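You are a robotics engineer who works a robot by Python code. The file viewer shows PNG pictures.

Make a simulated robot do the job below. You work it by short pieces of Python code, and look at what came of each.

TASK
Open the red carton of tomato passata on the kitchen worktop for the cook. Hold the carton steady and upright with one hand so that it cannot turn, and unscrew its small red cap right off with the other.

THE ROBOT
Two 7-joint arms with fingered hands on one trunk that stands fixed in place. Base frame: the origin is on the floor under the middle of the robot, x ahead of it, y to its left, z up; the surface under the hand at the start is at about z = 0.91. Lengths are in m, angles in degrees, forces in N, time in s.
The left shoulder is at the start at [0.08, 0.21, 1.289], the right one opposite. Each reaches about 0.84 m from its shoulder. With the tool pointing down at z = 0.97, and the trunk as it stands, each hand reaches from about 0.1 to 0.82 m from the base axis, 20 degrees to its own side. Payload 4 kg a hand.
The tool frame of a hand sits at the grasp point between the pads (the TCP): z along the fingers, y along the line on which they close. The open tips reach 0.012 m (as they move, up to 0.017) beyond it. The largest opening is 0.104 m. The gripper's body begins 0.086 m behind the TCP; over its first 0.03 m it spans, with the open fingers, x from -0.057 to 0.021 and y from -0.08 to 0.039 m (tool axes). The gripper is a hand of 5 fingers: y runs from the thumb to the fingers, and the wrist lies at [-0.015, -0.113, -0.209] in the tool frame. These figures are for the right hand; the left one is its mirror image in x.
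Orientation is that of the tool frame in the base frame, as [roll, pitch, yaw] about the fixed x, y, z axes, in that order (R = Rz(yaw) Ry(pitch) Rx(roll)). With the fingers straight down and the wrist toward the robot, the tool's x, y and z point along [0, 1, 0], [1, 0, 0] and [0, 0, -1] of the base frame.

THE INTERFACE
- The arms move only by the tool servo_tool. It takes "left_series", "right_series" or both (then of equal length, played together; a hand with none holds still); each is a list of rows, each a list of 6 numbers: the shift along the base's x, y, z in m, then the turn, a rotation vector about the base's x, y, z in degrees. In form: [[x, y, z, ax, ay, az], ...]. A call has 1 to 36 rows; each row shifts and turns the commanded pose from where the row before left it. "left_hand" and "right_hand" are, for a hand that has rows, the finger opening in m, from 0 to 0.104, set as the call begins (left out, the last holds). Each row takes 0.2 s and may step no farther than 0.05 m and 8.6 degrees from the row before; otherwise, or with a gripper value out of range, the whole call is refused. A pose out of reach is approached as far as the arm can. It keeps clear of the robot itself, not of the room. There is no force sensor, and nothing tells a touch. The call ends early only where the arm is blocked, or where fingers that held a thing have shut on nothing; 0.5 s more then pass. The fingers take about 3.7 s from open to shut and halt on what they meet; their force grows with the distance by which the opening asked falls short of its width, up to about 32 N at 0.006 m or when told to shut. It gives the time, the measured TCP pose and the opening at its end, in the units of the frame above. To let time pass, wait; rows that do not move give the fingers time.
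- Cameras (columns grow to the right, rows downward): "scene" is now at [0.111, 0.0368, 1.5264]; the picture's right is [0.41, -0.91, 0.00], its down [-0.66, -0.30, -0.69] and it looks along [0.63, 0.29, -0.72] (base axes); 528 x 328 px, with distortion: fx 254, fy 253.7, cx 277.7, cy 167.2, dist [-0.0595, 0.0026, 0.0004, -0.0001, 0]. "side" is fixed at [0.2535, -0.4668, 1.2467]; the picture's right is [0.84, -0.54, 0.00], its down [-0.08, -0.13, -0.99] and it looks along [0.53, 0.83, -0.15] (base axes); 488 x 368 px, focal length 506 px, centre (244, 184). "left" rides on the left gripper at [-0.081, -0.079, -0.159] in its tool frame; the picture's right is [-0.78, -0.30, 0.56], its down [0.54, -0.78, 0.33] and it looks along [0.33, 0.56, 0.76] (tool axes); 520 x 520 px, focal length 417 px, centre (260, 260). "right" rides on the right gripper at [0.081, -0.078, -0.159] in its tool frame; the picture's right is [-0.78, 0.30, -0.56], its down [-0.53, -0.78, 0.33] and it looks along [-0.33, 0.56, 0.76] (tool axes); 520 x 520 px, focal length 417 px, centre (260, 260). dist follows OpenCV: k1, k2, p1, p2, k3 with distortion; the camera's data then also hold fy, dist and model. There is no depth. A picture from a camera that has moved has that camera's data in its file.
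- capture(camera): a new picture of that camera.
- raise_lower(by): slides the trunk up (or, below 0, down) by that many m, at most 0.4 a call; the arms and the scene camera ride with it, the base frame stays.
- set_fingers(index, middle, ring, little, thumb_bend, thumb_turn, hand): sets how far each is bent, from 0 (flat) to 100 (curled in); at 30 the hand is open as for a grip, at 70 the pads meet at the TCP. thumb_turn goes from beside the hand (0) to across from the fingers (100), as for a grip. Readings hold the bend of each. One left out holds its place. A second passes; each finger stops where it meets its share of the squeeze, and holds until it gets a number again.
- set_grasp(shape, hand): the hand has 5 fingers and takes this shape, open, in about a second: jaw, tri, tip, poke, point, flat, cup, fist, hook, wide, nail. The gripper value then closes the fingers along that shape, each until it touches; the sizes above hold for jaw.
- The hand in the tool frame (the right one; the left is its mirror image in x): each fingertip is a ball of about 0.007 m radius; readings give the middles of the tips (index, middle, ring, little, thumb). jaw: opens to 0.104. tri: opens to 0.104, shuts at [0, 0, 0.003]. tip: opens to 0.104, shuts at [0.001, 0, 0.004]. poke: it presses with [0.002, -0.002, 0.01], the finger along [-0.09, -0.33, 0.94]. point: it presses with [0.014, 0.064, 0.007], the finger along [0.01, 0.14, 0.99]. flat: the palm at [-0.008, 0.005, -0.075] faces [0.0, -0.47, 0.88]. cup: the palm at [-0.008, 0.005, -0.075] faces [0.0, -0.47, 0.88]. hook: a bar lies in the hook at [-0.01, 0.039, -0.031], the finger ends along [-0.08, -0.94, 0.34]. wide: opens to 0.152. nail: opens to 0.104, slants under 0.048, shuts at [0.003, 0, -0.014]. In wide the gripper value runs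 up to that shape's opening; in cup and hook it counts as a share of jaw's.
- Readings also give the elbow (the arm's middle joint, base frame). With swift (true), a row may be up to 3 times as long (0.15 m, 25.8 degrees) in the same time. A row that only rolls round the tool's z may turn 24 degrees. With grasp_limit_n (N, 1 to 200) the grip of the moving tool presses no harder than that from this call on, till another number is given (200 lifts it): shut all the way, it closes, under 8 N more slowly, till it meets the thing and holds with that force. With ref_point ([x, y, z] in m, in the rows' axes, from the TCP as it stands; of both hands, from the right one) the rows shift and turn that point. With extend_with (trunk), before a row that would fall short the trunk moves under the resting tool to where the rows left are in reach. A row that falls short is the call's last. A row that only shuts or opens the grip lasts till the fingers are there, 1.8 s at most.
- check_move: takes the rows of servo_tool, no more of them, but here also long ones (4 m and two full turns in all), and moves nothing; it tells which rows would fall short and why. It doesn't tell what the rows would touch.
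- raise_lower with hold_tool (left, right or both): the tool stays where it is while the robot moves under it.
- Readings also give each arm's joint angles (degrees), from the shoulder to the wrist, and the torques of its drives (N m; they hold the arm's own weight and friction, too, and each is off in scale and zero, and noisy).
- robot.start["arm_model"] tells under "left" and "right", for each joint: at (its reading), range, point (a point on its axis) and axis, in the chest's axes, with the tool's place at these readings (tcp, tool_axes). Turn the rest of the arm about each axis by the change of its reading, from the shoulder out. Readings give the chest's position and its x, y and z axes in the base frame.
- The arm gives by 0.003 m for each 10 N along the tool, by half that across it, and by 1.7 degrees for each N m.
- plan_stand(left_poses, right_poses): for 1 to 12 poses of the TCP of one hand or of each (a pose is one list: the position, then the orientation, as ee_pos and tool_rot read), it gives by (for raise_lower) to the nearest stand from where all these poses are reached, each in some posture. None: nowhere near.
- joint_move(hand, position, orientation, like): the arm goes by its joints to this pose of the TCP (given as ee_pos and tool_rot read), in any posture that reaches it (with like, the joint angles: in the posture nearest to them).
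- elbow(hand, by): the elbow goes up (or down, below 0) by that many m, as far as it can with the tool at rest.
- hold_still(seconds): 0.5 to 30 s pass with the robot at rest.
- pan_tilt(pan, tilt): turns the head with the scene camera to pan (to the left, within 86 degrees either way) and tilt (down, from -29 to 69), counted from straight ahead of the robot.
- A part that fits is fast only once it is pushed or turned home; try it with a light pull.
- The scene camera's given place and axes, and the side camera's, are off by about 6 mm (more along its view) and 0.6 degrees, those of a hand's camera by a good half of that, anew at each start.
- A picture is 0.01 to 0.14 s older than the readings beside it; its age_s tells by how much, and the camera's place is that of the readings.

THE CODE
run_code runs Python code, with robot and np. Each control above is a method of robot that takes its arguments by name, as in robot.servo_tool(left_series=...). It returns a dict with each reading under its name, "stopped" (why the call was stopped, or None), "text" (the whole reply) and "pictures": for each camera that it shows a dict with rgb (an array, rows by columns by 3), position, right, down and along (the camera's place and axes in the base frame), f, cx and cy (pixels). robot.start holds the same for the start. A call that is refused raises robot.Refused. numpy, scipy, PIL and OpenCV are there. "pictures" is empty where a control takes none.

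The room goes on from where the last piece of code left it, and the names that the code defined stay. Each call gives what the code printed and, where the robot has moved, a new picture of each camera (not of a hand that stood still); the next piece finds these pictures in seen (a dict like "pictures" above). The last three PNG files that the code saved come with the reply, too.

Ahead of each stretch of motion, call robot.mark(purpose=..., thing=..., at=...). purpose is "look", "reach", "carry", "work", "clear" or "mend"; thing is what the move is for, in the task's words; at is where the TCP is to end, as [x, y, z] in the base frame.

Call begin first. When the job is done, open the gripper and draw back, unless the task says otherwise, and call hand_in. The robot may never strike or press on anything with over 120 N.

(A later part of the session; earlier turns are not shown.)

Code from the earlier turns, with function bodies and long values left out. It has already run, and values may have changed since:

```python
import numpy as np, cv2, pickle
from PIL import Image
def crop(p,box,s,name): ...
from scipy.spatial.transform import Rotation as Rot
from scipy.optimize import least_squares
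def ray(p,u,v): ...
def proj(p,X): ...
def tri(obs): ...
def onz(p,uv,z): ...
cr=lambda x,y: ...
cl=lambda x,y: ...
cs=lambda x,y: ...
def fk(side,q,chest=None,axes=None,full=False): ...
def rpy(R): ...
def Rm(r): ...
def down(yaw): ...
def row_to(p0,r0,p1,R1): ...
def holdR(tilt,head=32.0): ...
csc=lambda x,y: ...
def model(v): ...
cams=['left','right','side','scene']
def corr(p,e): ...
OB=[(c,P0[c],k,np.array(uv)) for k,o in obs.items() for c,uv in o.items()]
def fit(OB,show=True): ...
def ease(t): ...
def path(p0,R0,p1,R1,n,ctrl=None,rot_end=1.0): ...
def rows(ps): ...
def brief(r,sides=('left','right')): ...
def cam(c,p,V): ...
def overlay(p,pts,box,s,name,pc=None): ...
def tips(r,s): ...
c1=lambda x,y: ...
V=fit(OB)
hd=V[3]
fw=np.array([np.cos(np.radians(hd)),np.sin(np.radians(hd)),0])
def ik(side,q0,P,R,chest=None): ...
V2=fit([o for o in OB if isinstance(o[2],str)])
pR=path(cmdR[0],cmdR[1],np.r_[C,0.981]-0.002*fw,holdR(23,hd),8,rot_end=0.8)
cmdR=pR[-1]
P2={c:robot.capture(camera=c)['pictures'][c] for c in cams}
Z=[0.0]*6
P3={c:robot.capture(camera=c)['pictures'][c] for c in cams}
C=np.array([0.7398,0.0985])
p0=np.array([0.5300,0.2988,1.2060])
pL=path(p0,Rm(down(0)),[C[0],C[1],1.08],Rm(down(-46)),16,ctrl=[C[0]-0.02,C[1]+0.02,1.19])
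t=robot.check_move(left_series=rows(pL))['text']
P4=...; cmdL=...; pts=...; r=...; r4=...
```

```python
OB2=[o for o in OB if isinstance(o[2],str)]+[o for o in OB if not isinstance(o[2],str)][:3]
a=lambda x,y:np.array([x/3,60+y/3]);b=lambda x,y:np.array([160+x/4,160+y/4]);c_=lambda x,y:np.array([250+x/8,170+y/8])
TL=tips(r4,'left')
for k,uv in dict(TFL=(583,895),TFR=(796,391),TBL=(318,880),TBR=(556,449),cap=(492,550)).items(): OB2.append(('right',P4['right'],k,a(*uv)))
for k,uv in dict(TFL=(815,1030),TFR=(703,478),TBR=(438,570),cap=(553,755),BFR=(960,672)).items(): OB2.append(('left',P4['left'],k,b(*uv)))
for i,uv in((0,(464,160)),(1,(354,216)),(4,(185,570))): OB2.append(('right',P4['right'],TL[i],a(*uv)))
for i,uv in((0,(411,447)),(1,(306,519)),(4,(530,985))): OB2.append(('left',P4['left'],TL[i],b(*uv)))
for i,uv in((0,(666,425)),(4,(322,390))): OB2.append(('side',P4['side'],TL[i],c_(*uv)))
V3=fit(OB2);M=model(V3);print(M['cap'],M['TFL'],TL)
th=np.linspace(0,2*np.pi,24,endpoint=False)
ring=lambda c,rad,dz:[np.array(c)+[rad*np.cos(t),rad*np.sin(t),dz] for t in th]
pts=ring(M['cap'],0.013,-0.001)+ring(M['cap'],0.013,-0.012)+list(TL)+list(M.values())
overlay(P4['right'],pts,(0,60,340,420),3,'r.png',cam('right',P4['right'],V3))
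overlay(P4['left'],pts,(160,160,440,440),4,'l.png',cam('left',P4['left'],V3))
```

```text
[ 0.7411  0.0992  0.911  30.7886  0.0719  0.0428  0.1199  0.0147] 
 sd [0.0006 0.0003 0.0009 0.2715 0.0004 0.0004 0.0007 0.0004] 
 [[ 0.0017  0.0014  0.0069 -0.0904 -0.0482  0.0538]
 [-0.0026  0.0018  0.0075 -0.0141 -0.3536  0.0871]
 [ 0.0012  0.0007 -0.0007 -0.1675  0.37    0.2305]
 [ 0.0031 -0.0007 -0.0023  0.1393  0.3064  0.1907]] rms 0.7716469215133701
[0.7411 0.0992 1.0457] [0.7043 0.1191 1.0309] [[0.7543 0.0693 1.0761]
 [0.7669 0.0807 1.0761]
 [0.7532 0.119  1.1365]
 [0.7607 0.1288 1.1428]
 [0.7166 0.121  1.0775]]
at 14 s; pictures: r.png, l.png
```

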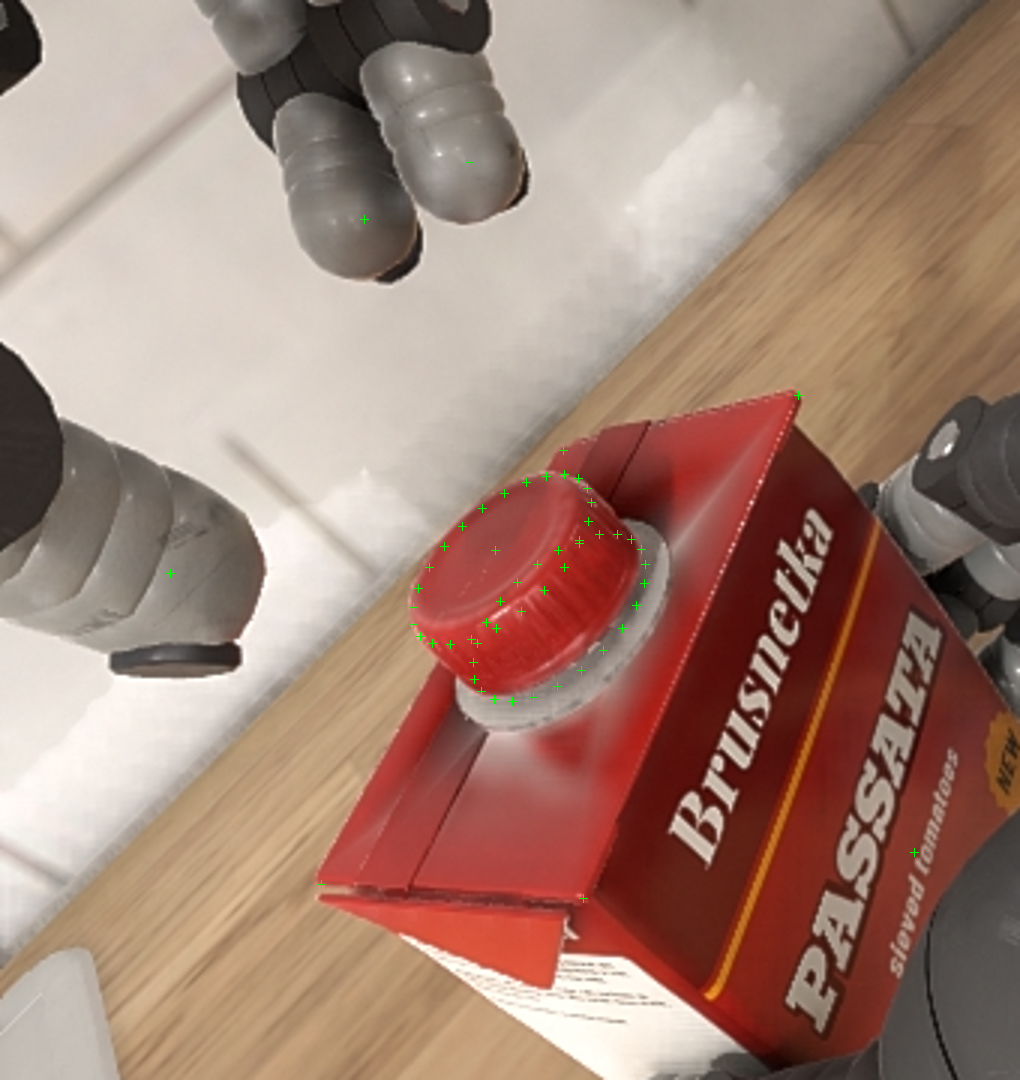

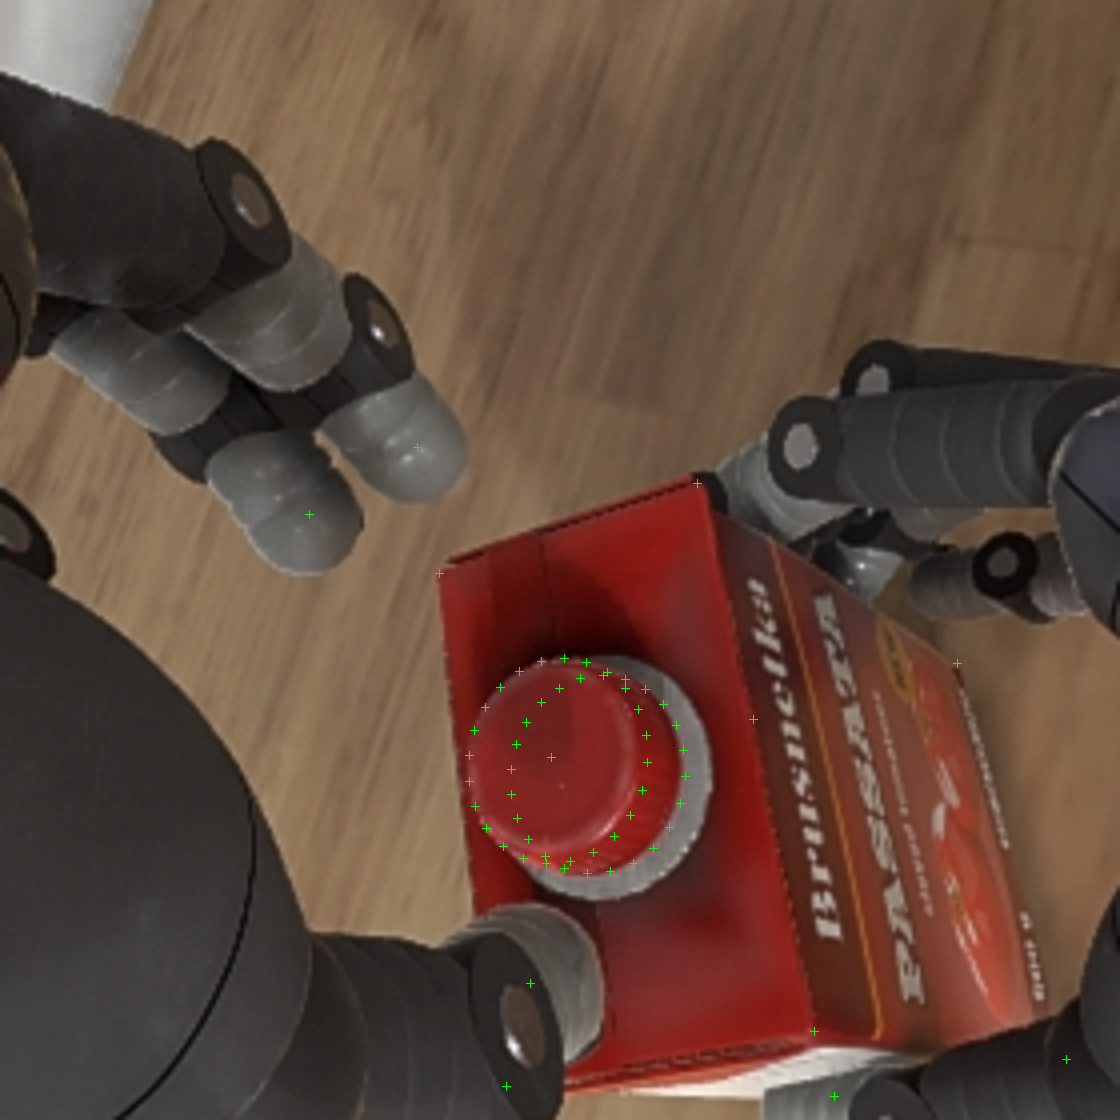

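```python
G=cmdL[0]+[0.0018,0.0014,-0.0358]
pL=path(cmdL[0],cmdL[1],G,Rm(down(-44)),5)
print(robot.check_move(left_series=rows(pL)+[[0,0,0,0,0,5]]*20)['text'])
robot.mark(purpose='reach',thing='small red cap',at=[0.741,0.099,1.045])
r=robot.servo_tool(left_series=rows(pL),left_hand=0.040);cmdL=pL[-1];brief(r,['left']);r5=r
def look(r,extra=True):
    P={c:robot.capture(camera=c)['pictures'][c] for c in ('left','right','side')}
    pts=ring(M['cap'],0.013,-0.001)[::2]+[M[k] for k in('TFL','TFR','TBL','TBR','BFR','BFL')]+list(tips(r,'left')[[0,1,4]])
    overlay(P['right'],pts,(60,140,300,400),4,'r.png',cam('right',P['right'],V3))
    overlay(P['left'],pts,(160,200,400,460),4,'l.png',cam('left',P['left'],V3))
    overlay(P['side'],pts,(255,215,365,340),7,'s.png',cam('side',P['side'],V3))
    return P
P5=look(r)
```

```text
left hand would fall short: row 25 (row 25: joint 4 at its end (1 is at the shoulder); short by 0.001 m and 4.0 degrees; no clear posture reaches the last pose from here; it does with the tool turned by [6.0, -29.0, 0.0] degrees about the base axes; with extend_with the robot looks for a place from which the rows are in reach)
left fingertips at the last pose, as now bent (base frame): [[0.766, 0.12, 1.041], [0.752, 0.129, 1.041], [0.717, 0.107, 1.101], [0.706, 0.113, 1.107], [0.723, 0.072, 1.042]]
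stopped: None t 15.5 chest [0.0056, 0.0009, 1.2897]
  left ee_pos [0.7416, 0.0992, 1.0448]
  left tool_rot [-179.8, 0.1, 46.0]
  left gripper_width 0.0408
  left bend [54.0, 55.0, 95.0, 96.0, 53.0, 100.0]
  left fingertips [[-0.0091, 0.027, 0.0036], [0.009, 0.0272, 0.0043], [0.0249, -0.0059, -0.0555], [0.0358, -0.0074, -0.0632], [-0.0004, -0.0286, 0.0021]]
  left joint angles [2.7, 80.0, -36.0, 16.9, 59.0, -64.7, -41.6]
  left joint torques [0.49, 24.61, 1.5, 6.68, 0.63, 0.52, 0.06]
  left elbow [0.3722, 0.2363, 1.2203]
at 16 s; pictures: scene, left, side, r.png, l.png, s.png
```

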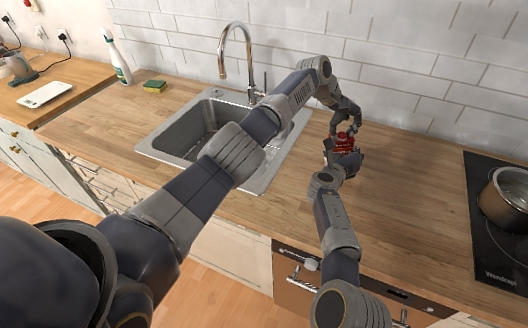

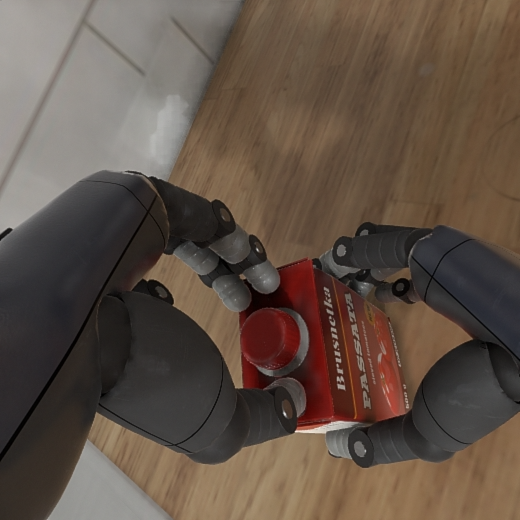

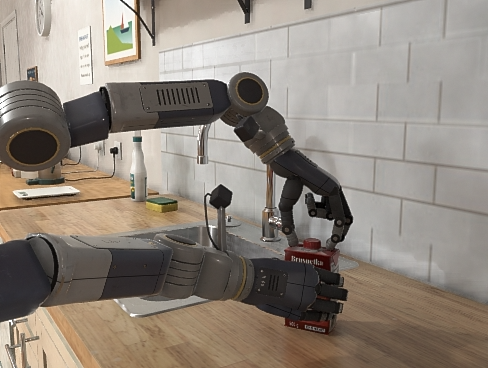

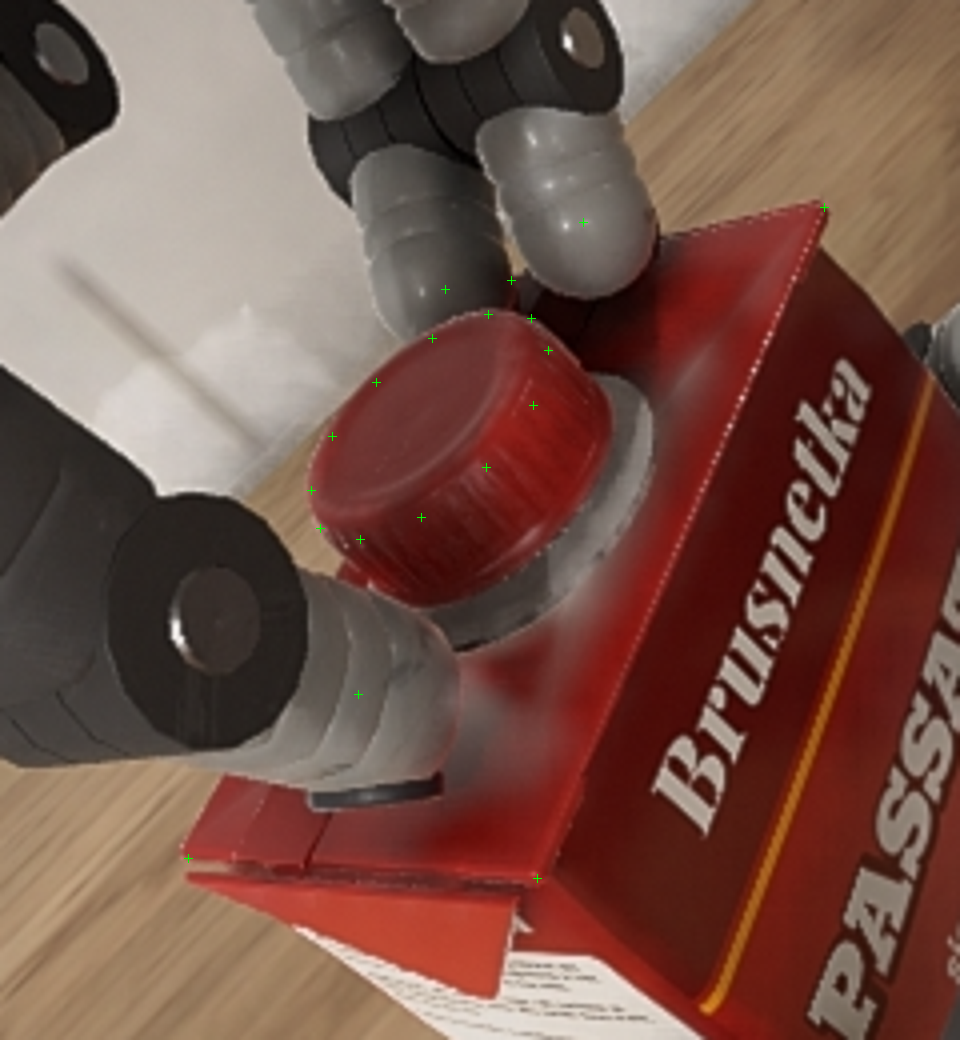

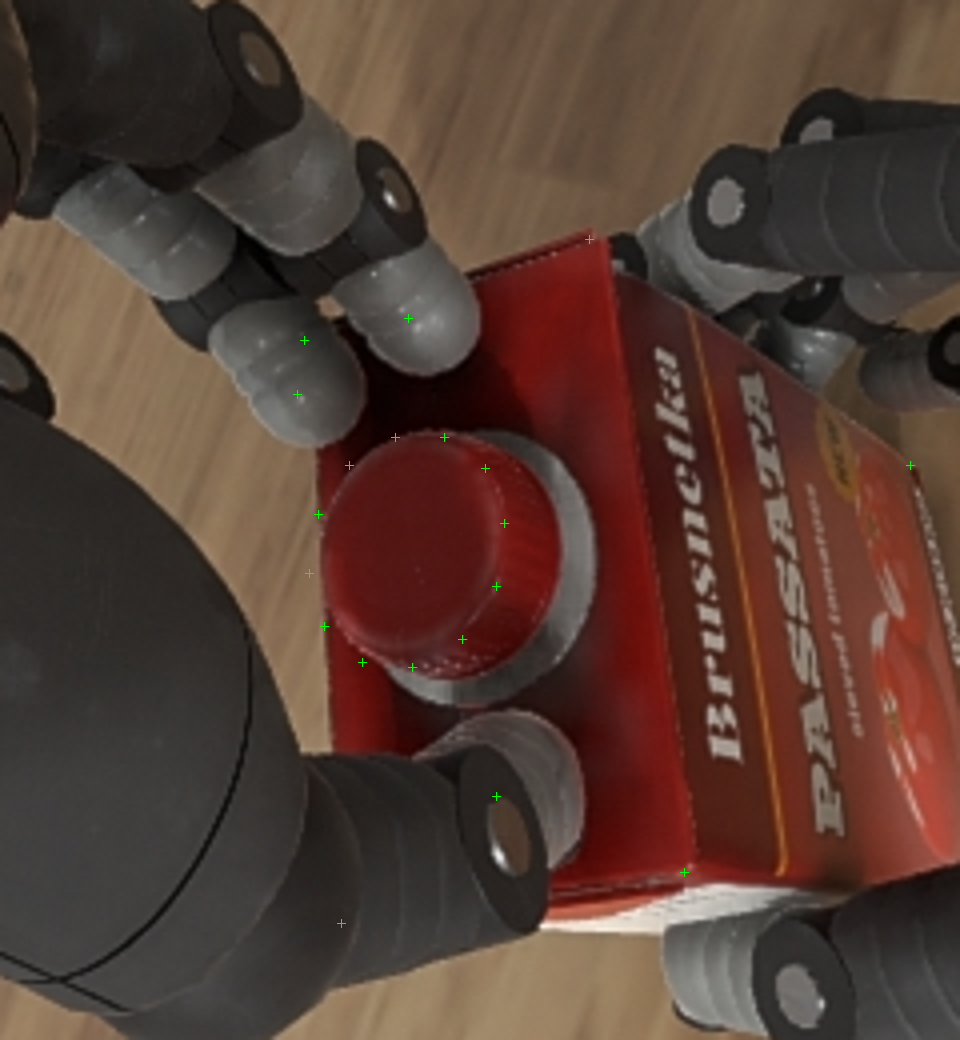

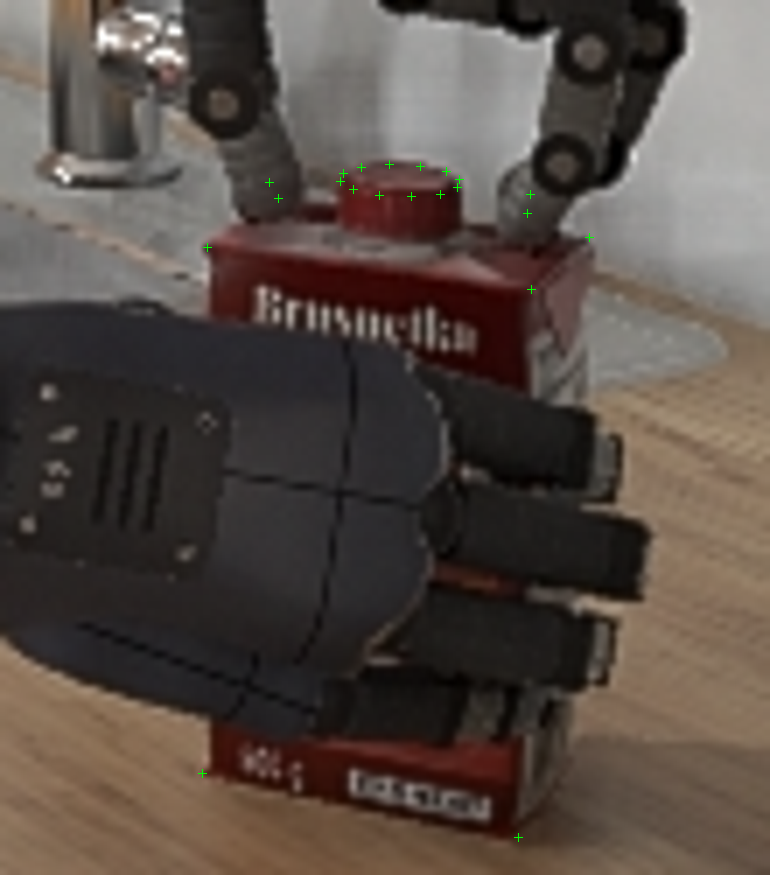

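```python
d=np.array([-0.0005,0,-0.0006])
r=robot.servo_tool(left_series=[list(d)+[0,0,0],Z,Z],left_hand=0.014,grasp_limit_n=25);cmdL=(cmdL[0]+d,cmdL[1]);brief(r);r6=r
print(tips(r,'left'))
P6=look(r)
```

```text
stopped: None t 17.2 chest [0.0056, 0.0009, 1.2897]
  left ee_pos [0.7403, 0.0989, 1.0438]
  left tool_rot [-179.8, 0.1, 46.0]
  left gripper_width 0.0164
  left bend [63.0, 63.0, 100.0, 100.0, 63.0, 100.0]
  left fingertips [[-0.0102, 0.0166, 0.0042], [0.0087, 0.0164, 0.0053], [0.0248, -0.0057, -0.0645], [0.0358, -0.0072, -0.0695], [0.0012, -0.0169, 0.0027]]
  left joint angles [2.9, 79.7, -36.1, 17.3, 58.9, -64.6, -41.4]
  left joint torques [0.13, 26.44, 2.39, 7.06, 1.16, 0.73, 0.0]
  left elbow [0.3705, 0.2358, 1.2209]
  right ee_pos [0.7377, 0.0972, 0.9805]
  right tool_rot [179.6, -67.1, 31.1]
  right gripper_width 0.0675
  right bend [43.0, 43.0, 43.0, 46.0, 45.0, 99.0]
  right fingertips [[0.0065, 0.0417, 0.0035], [-0.0099, 0.0438, 0.0051], [-0.0281, 0.0421, -0.0002], [-0.0436, 0.0409, -0.0119], [0.0002, -0.0406, 0.0025]]
  right joint angles [-46.2, 55.9, 47.5, 26.7, -118.4, -33.4, 165.0]
  right joint torques [-0.93, 14.55, -1.31, 5.36, -0.51, 0.31, -0.06]
  right elbow [0.234, -0.0247, 1.112]
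[[0.7451 0.08   1.0396]
 [0.7581 0.0938 1.0384]
 [0.7537 0.1206 1.1083]
 [0.7602 0.1296 1.1133]
 [0.729  0.1115 1.0412]]
at 17 s; pictures: scene, left, side, r.png, l.png, s.png
```

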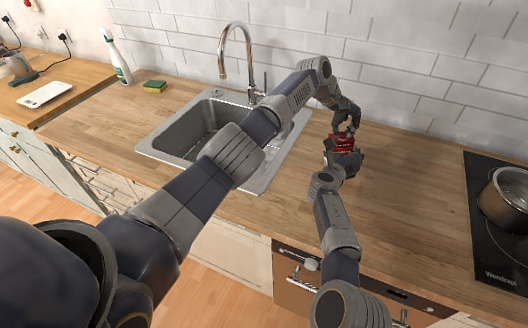

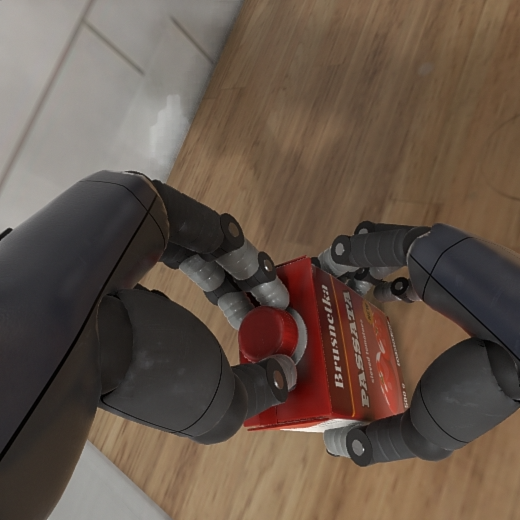

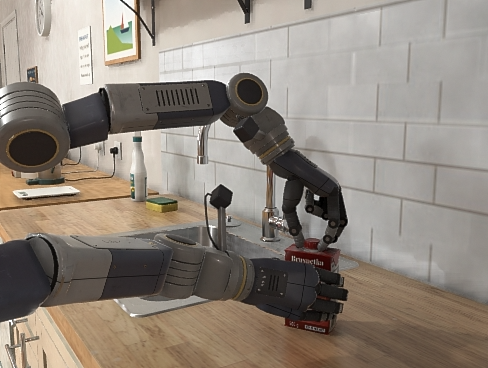

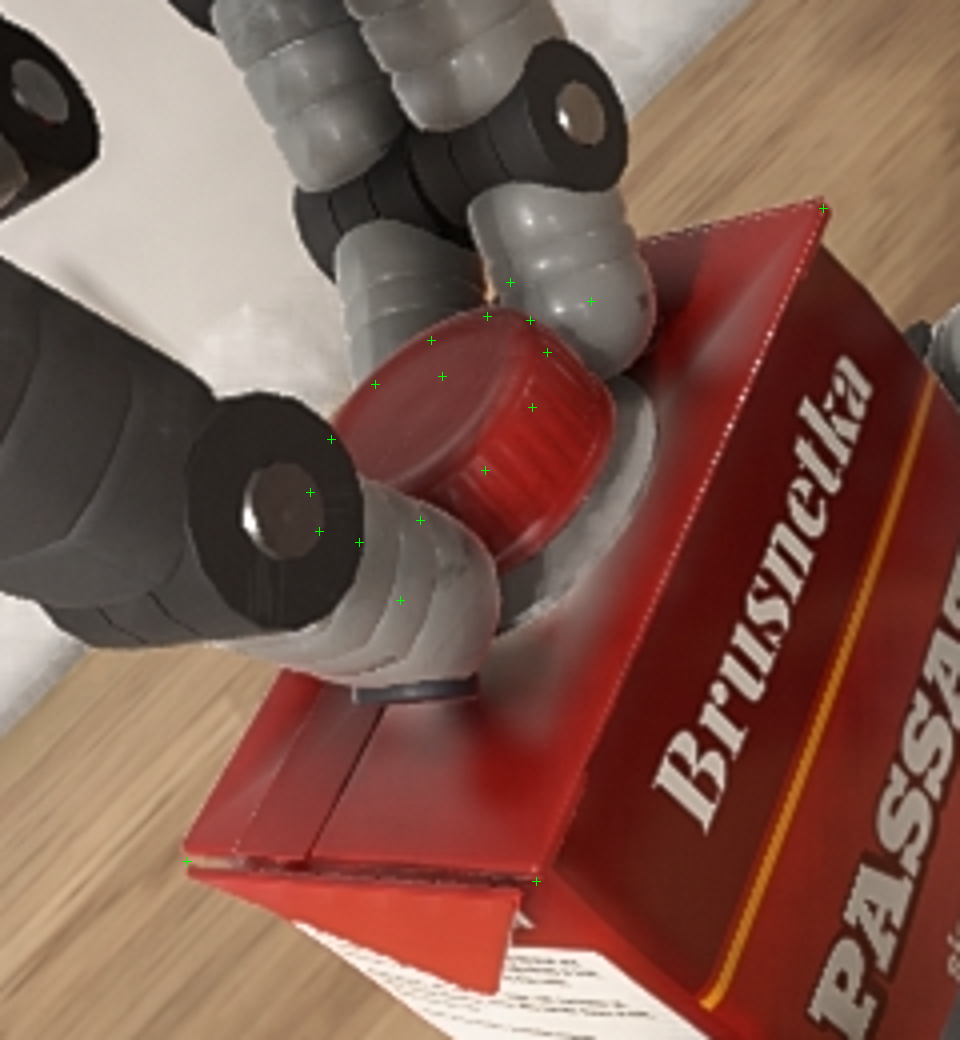

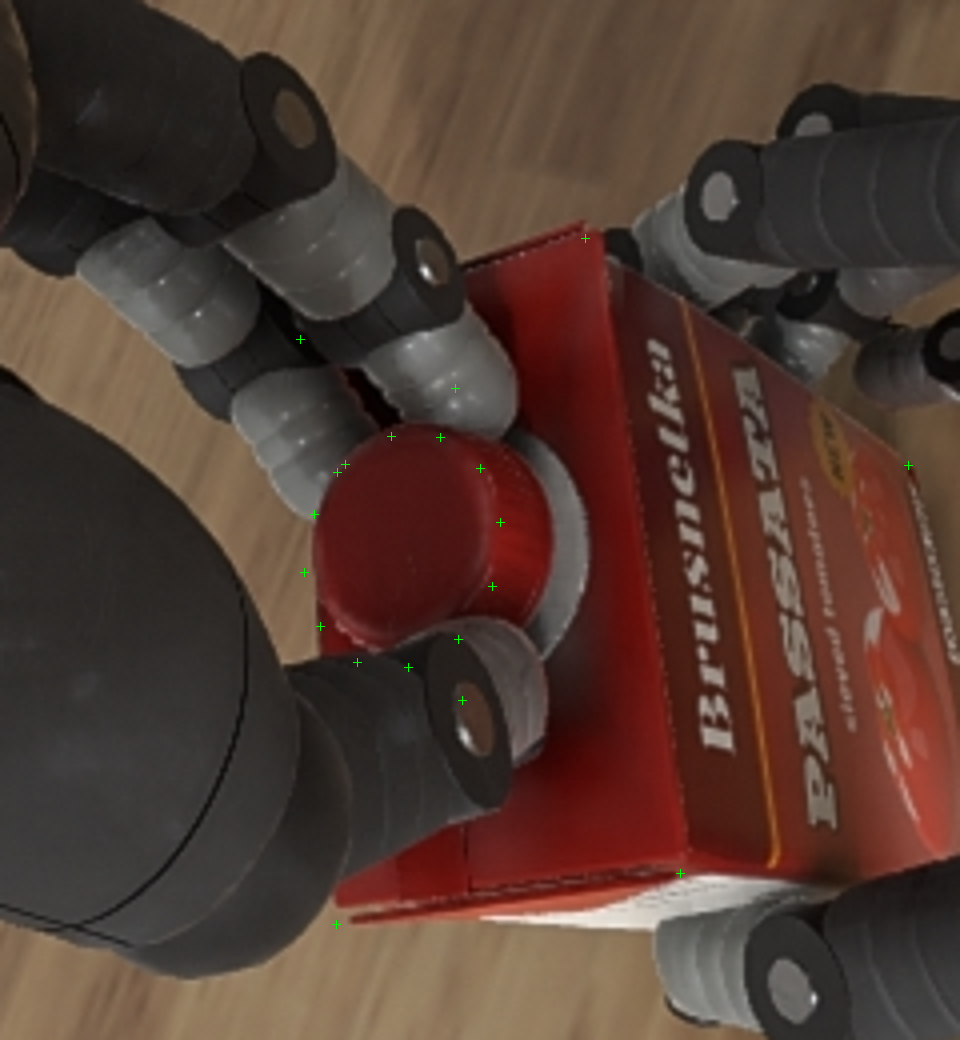

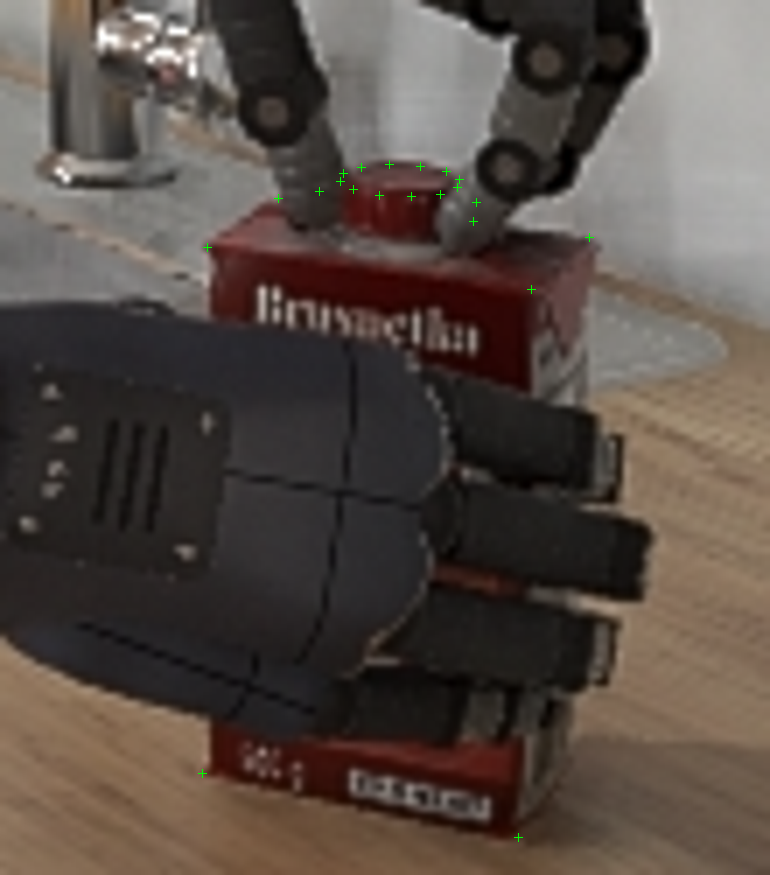

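```python
AX=np.r_[cmdL[0][:2]+[0.0005,-0.0005],0]
def turn(cmd,steps,rise):
    ps=[cmd];tot=sum(steps)
    for s in steps:
        p,R=ps[-1];Q=Rot.from_euler('z',s,degrees=True).as_matrix()
        ps.append((AX+Q@(p-AX)+[0,0,rise*s/tot],Q@R))
    return ps
pL=turn(cmdL,[3,5,7]+[8.5]*8+[5,2],0.0008)
robot.mark(purpose='work',thing='small red cap',at=[0.741,0.099,1.045])
r=robot.servo_tool(left_series=rows(pL),left_hand=0.0);cmdL=pL[-1];brief(r);r7=r
print(tips(r,'left'))
P7=look(r)
```

```text
stopped: None t 20.3 chest [0.0037, -0.0, 1.2883]
  left ee_pos [0.7404, 0.0995, 1.0477]
  left tool_rot [179.7, 0.2, 136.2]
  left gripper_width 0.005
  left bend [69.0, 73.0, 100.0, 100.0, 70.0, 100.0]
  left fingertips [[-0.0095, 0.0085, 0.0037], [0.0092, -0.0015, -0.0014], [0.0255, -0.0042, -0.066], [0.0362, -0.0063, -0.0699], [-0.004, 0.0038, -0.0021]]
  left joint angles [-15.1, 84.7, -49.8, 7.4, 14.5, -75.6, 71.8]
  left joint torques [-0.67, 24.16, 0.8, 5.72, -0.23, 0.08, -0.01]
  left elbow [0.3687, 0.1461, 1.2476]
  right ee_pos [0.7373, 0.0968, 0.9796]
  right tool_rot [-179.5, -67.0, 30.2]
  right gripper_width 0.0689
  right bend [43.0, 42.0, 47.0, 46.0, 45.0, 99.0]
  right fingertips [[0.0051, 0.0419, 0.0039], [-0.0115, 0.0438, 0.0042], [-0.0277, 0.0367, 0.0005], [-0.0436, 0.0409, -0.0119], [0.0022, -0.0406, 0.0033]]
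  right joint angles [-46.5, 55.6, 48.2, 27.6, -117.8, -32.9, 164.1]
  right joint torques [-0.63, 15.65, -2.17, 5.97, -0.79, 0.66, -0.04]
  right elbow [0.2358, -0.0271, 1.1072]
[[0.7532 0.0991 1.0441]
 [0.7327 0.1048 1.0491]
 [0.7187 0.114  1.1136]
 [0.7095 0.1199 1.1174]
 [0.7459 0.0995 1.0498]]
at 20 s; pictures: scene, right, left, side, r.png, l.png, s.png
```

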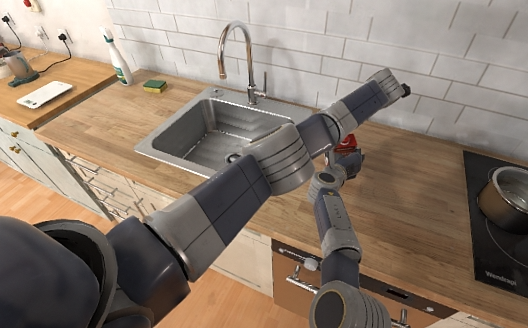

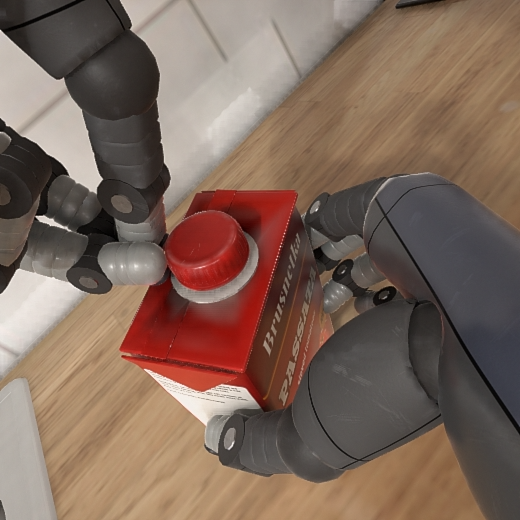

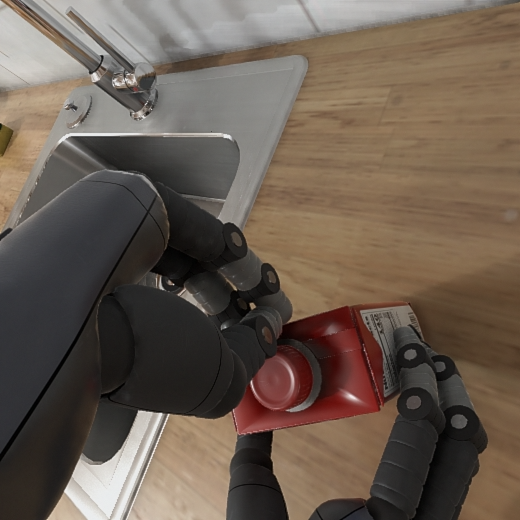

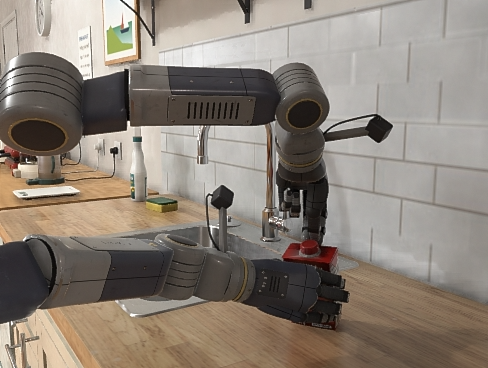

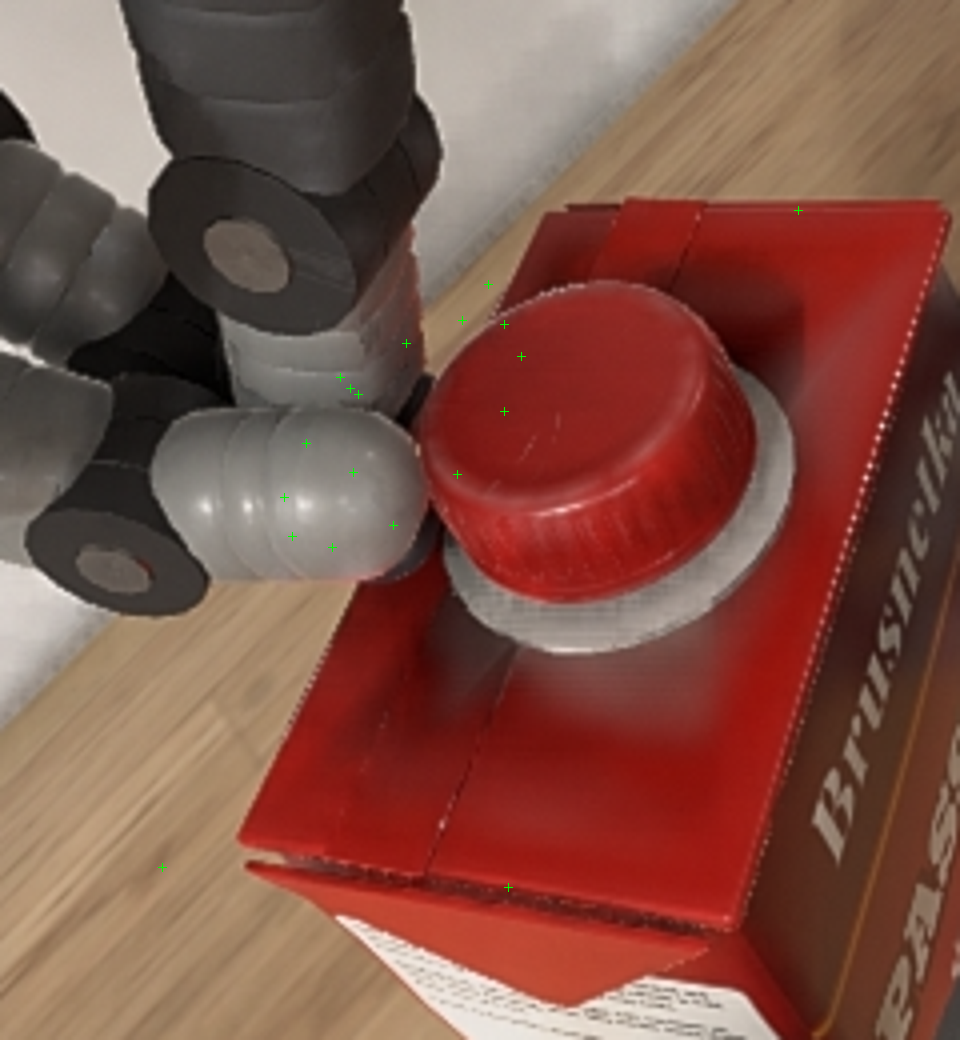

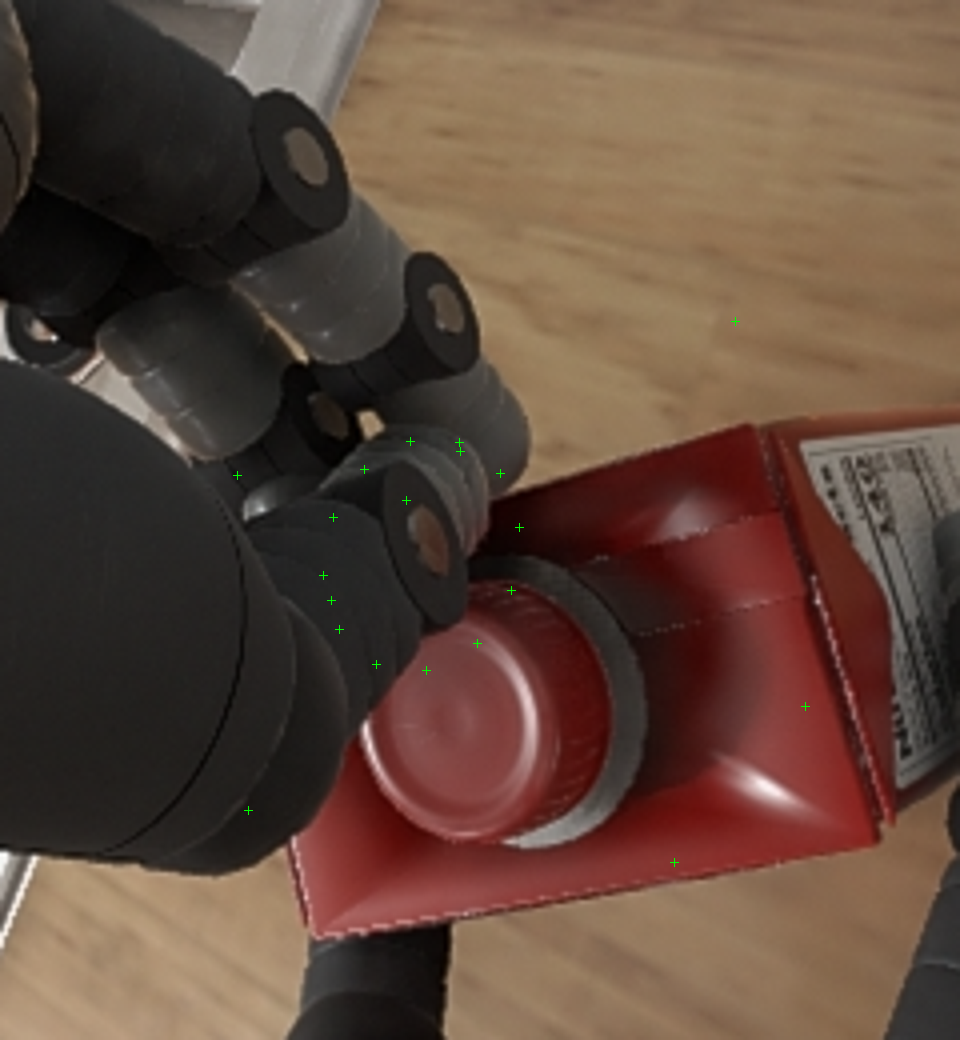

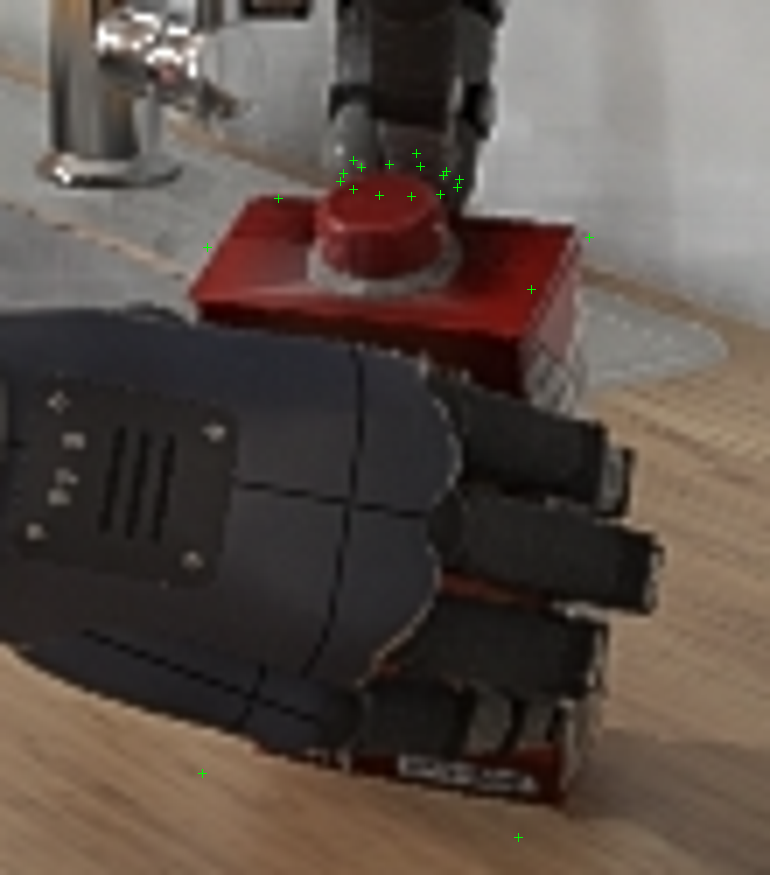

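```python
M0={k:v for k,v in model([0,0,0,0]+list(V3[4:8])).items()}
ra=lambda x,y:np.array([60+x/4,140+y/4]);la=lambda x,y:np.array([160+x/4,200+y/4]);sa=lambda x,y:np.array([255+x/7,215+y/7])
def pose_fit(P,o,x0=None):
    f=dict(right=ra,left=la,side=sa)
    def res(v):
        R=Rm(v[3:]);return np.concatenate([(proj(cam(c,P[c],V3),v[:3]+R@M0[k])-f[c](*uv))*(2 if c=='side' else 1) for c in o for k,uv in o[c].items()])
    s=least_squares(res,[0.741,0.099,0.911,0,0,31] if x0 is None else x0,x_scale='jac')
    R=Rm(s.x[3:]);Mw={k:s.x[:3]+R@v for k,v in M0.items()}
    print('pose',s.x,'rms',np.sqrt(np.mean(s.fun**2)));return s.x,Mw
X7,M7=pose_fit(P7,dict(right=dict(TBL=(240,840),TFL=(733,925),TFR=(945,205),TBR=(545,213),cap=(570,392)),
 left=dict(TBR=(752,425),TFR=(878,842),TFL=(312,937),cap=(455,725)),
 side=dict(TFL=(190,297),TFR=(520,335),TBR=(578,228),TBL=(255,198),BFR=(565,805),cap=(380,200))))
for k,v in M7.items():print(k,v)
R7=Rm(X7[3:])
print('left tips in carton',(tips(r7,'left')-X7[:3])@R7)
print('right tips in carton',(tips(r7,'right')-X7[:3])@R7)
print('before',(tips(r6,'right')-V3[:3])@Rm([0,0,V3[3]]))
Image.fromarray(P7['right']['rgb']).resize((1300,1300),Image.BICUBIC).save('r.png')
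Image.fromarray(P7['left']['rgb']).resize((1300,1300),Image.BICUBIC).save('l.png')
crop(P7['side'],(190,160,380,350),6,'s.png')
```

```text
pose [  0.7603   0.1063   0.9154  -1.4807 -16.7953  32.5633] rms 1.1329436839251013
TFL [0.6931 0.1097 1.0231]
TFR [0.7313 0.0488 1.0248]
TBL [0.7276 0.1317 1.0354]
TBR [0.7659 0.0709 1.0372]
BFL [0.7239 0.1257 0.9083]
BFR [0.7622 0.0648 0.9101]
BBL [0.7585 0.1478 0.9207]
BBR [0.7967 0.0869 0.9224]
cap [0.7257 0.0883 1.0443]
left tips in carton [[ 0.0277 -0.0055  0.126 ]
 [ 0.0156  0.0101  0.1353]
 [ 0.0276  0.0238  0.1994]
 [ 0.0244  0.0336  0.2046]
 [ 0.0237 -0.0014  0.1333]]
right tips in carton [[-0.     -0.0395  0.0693]
 [-0.0105 -0.0408  0.0563]
 [-0.0235 -0.0331  0.0464]
 [-0.0433 -0.0365  0.042 ]
 [ 0.0003  0.0431  0.069 ]]
before [[ 0.0018 -0.0417  0.0742]
 [-0.0031 -0.0438  0.0585]
 [-0.0151 -0.0421  0.0438]
 [-0.0319 -0.041   0.0341]
 [-0.0015  0.0406  0.0686]]
at 20 s; pictures: r.png, l.png, s.png
```

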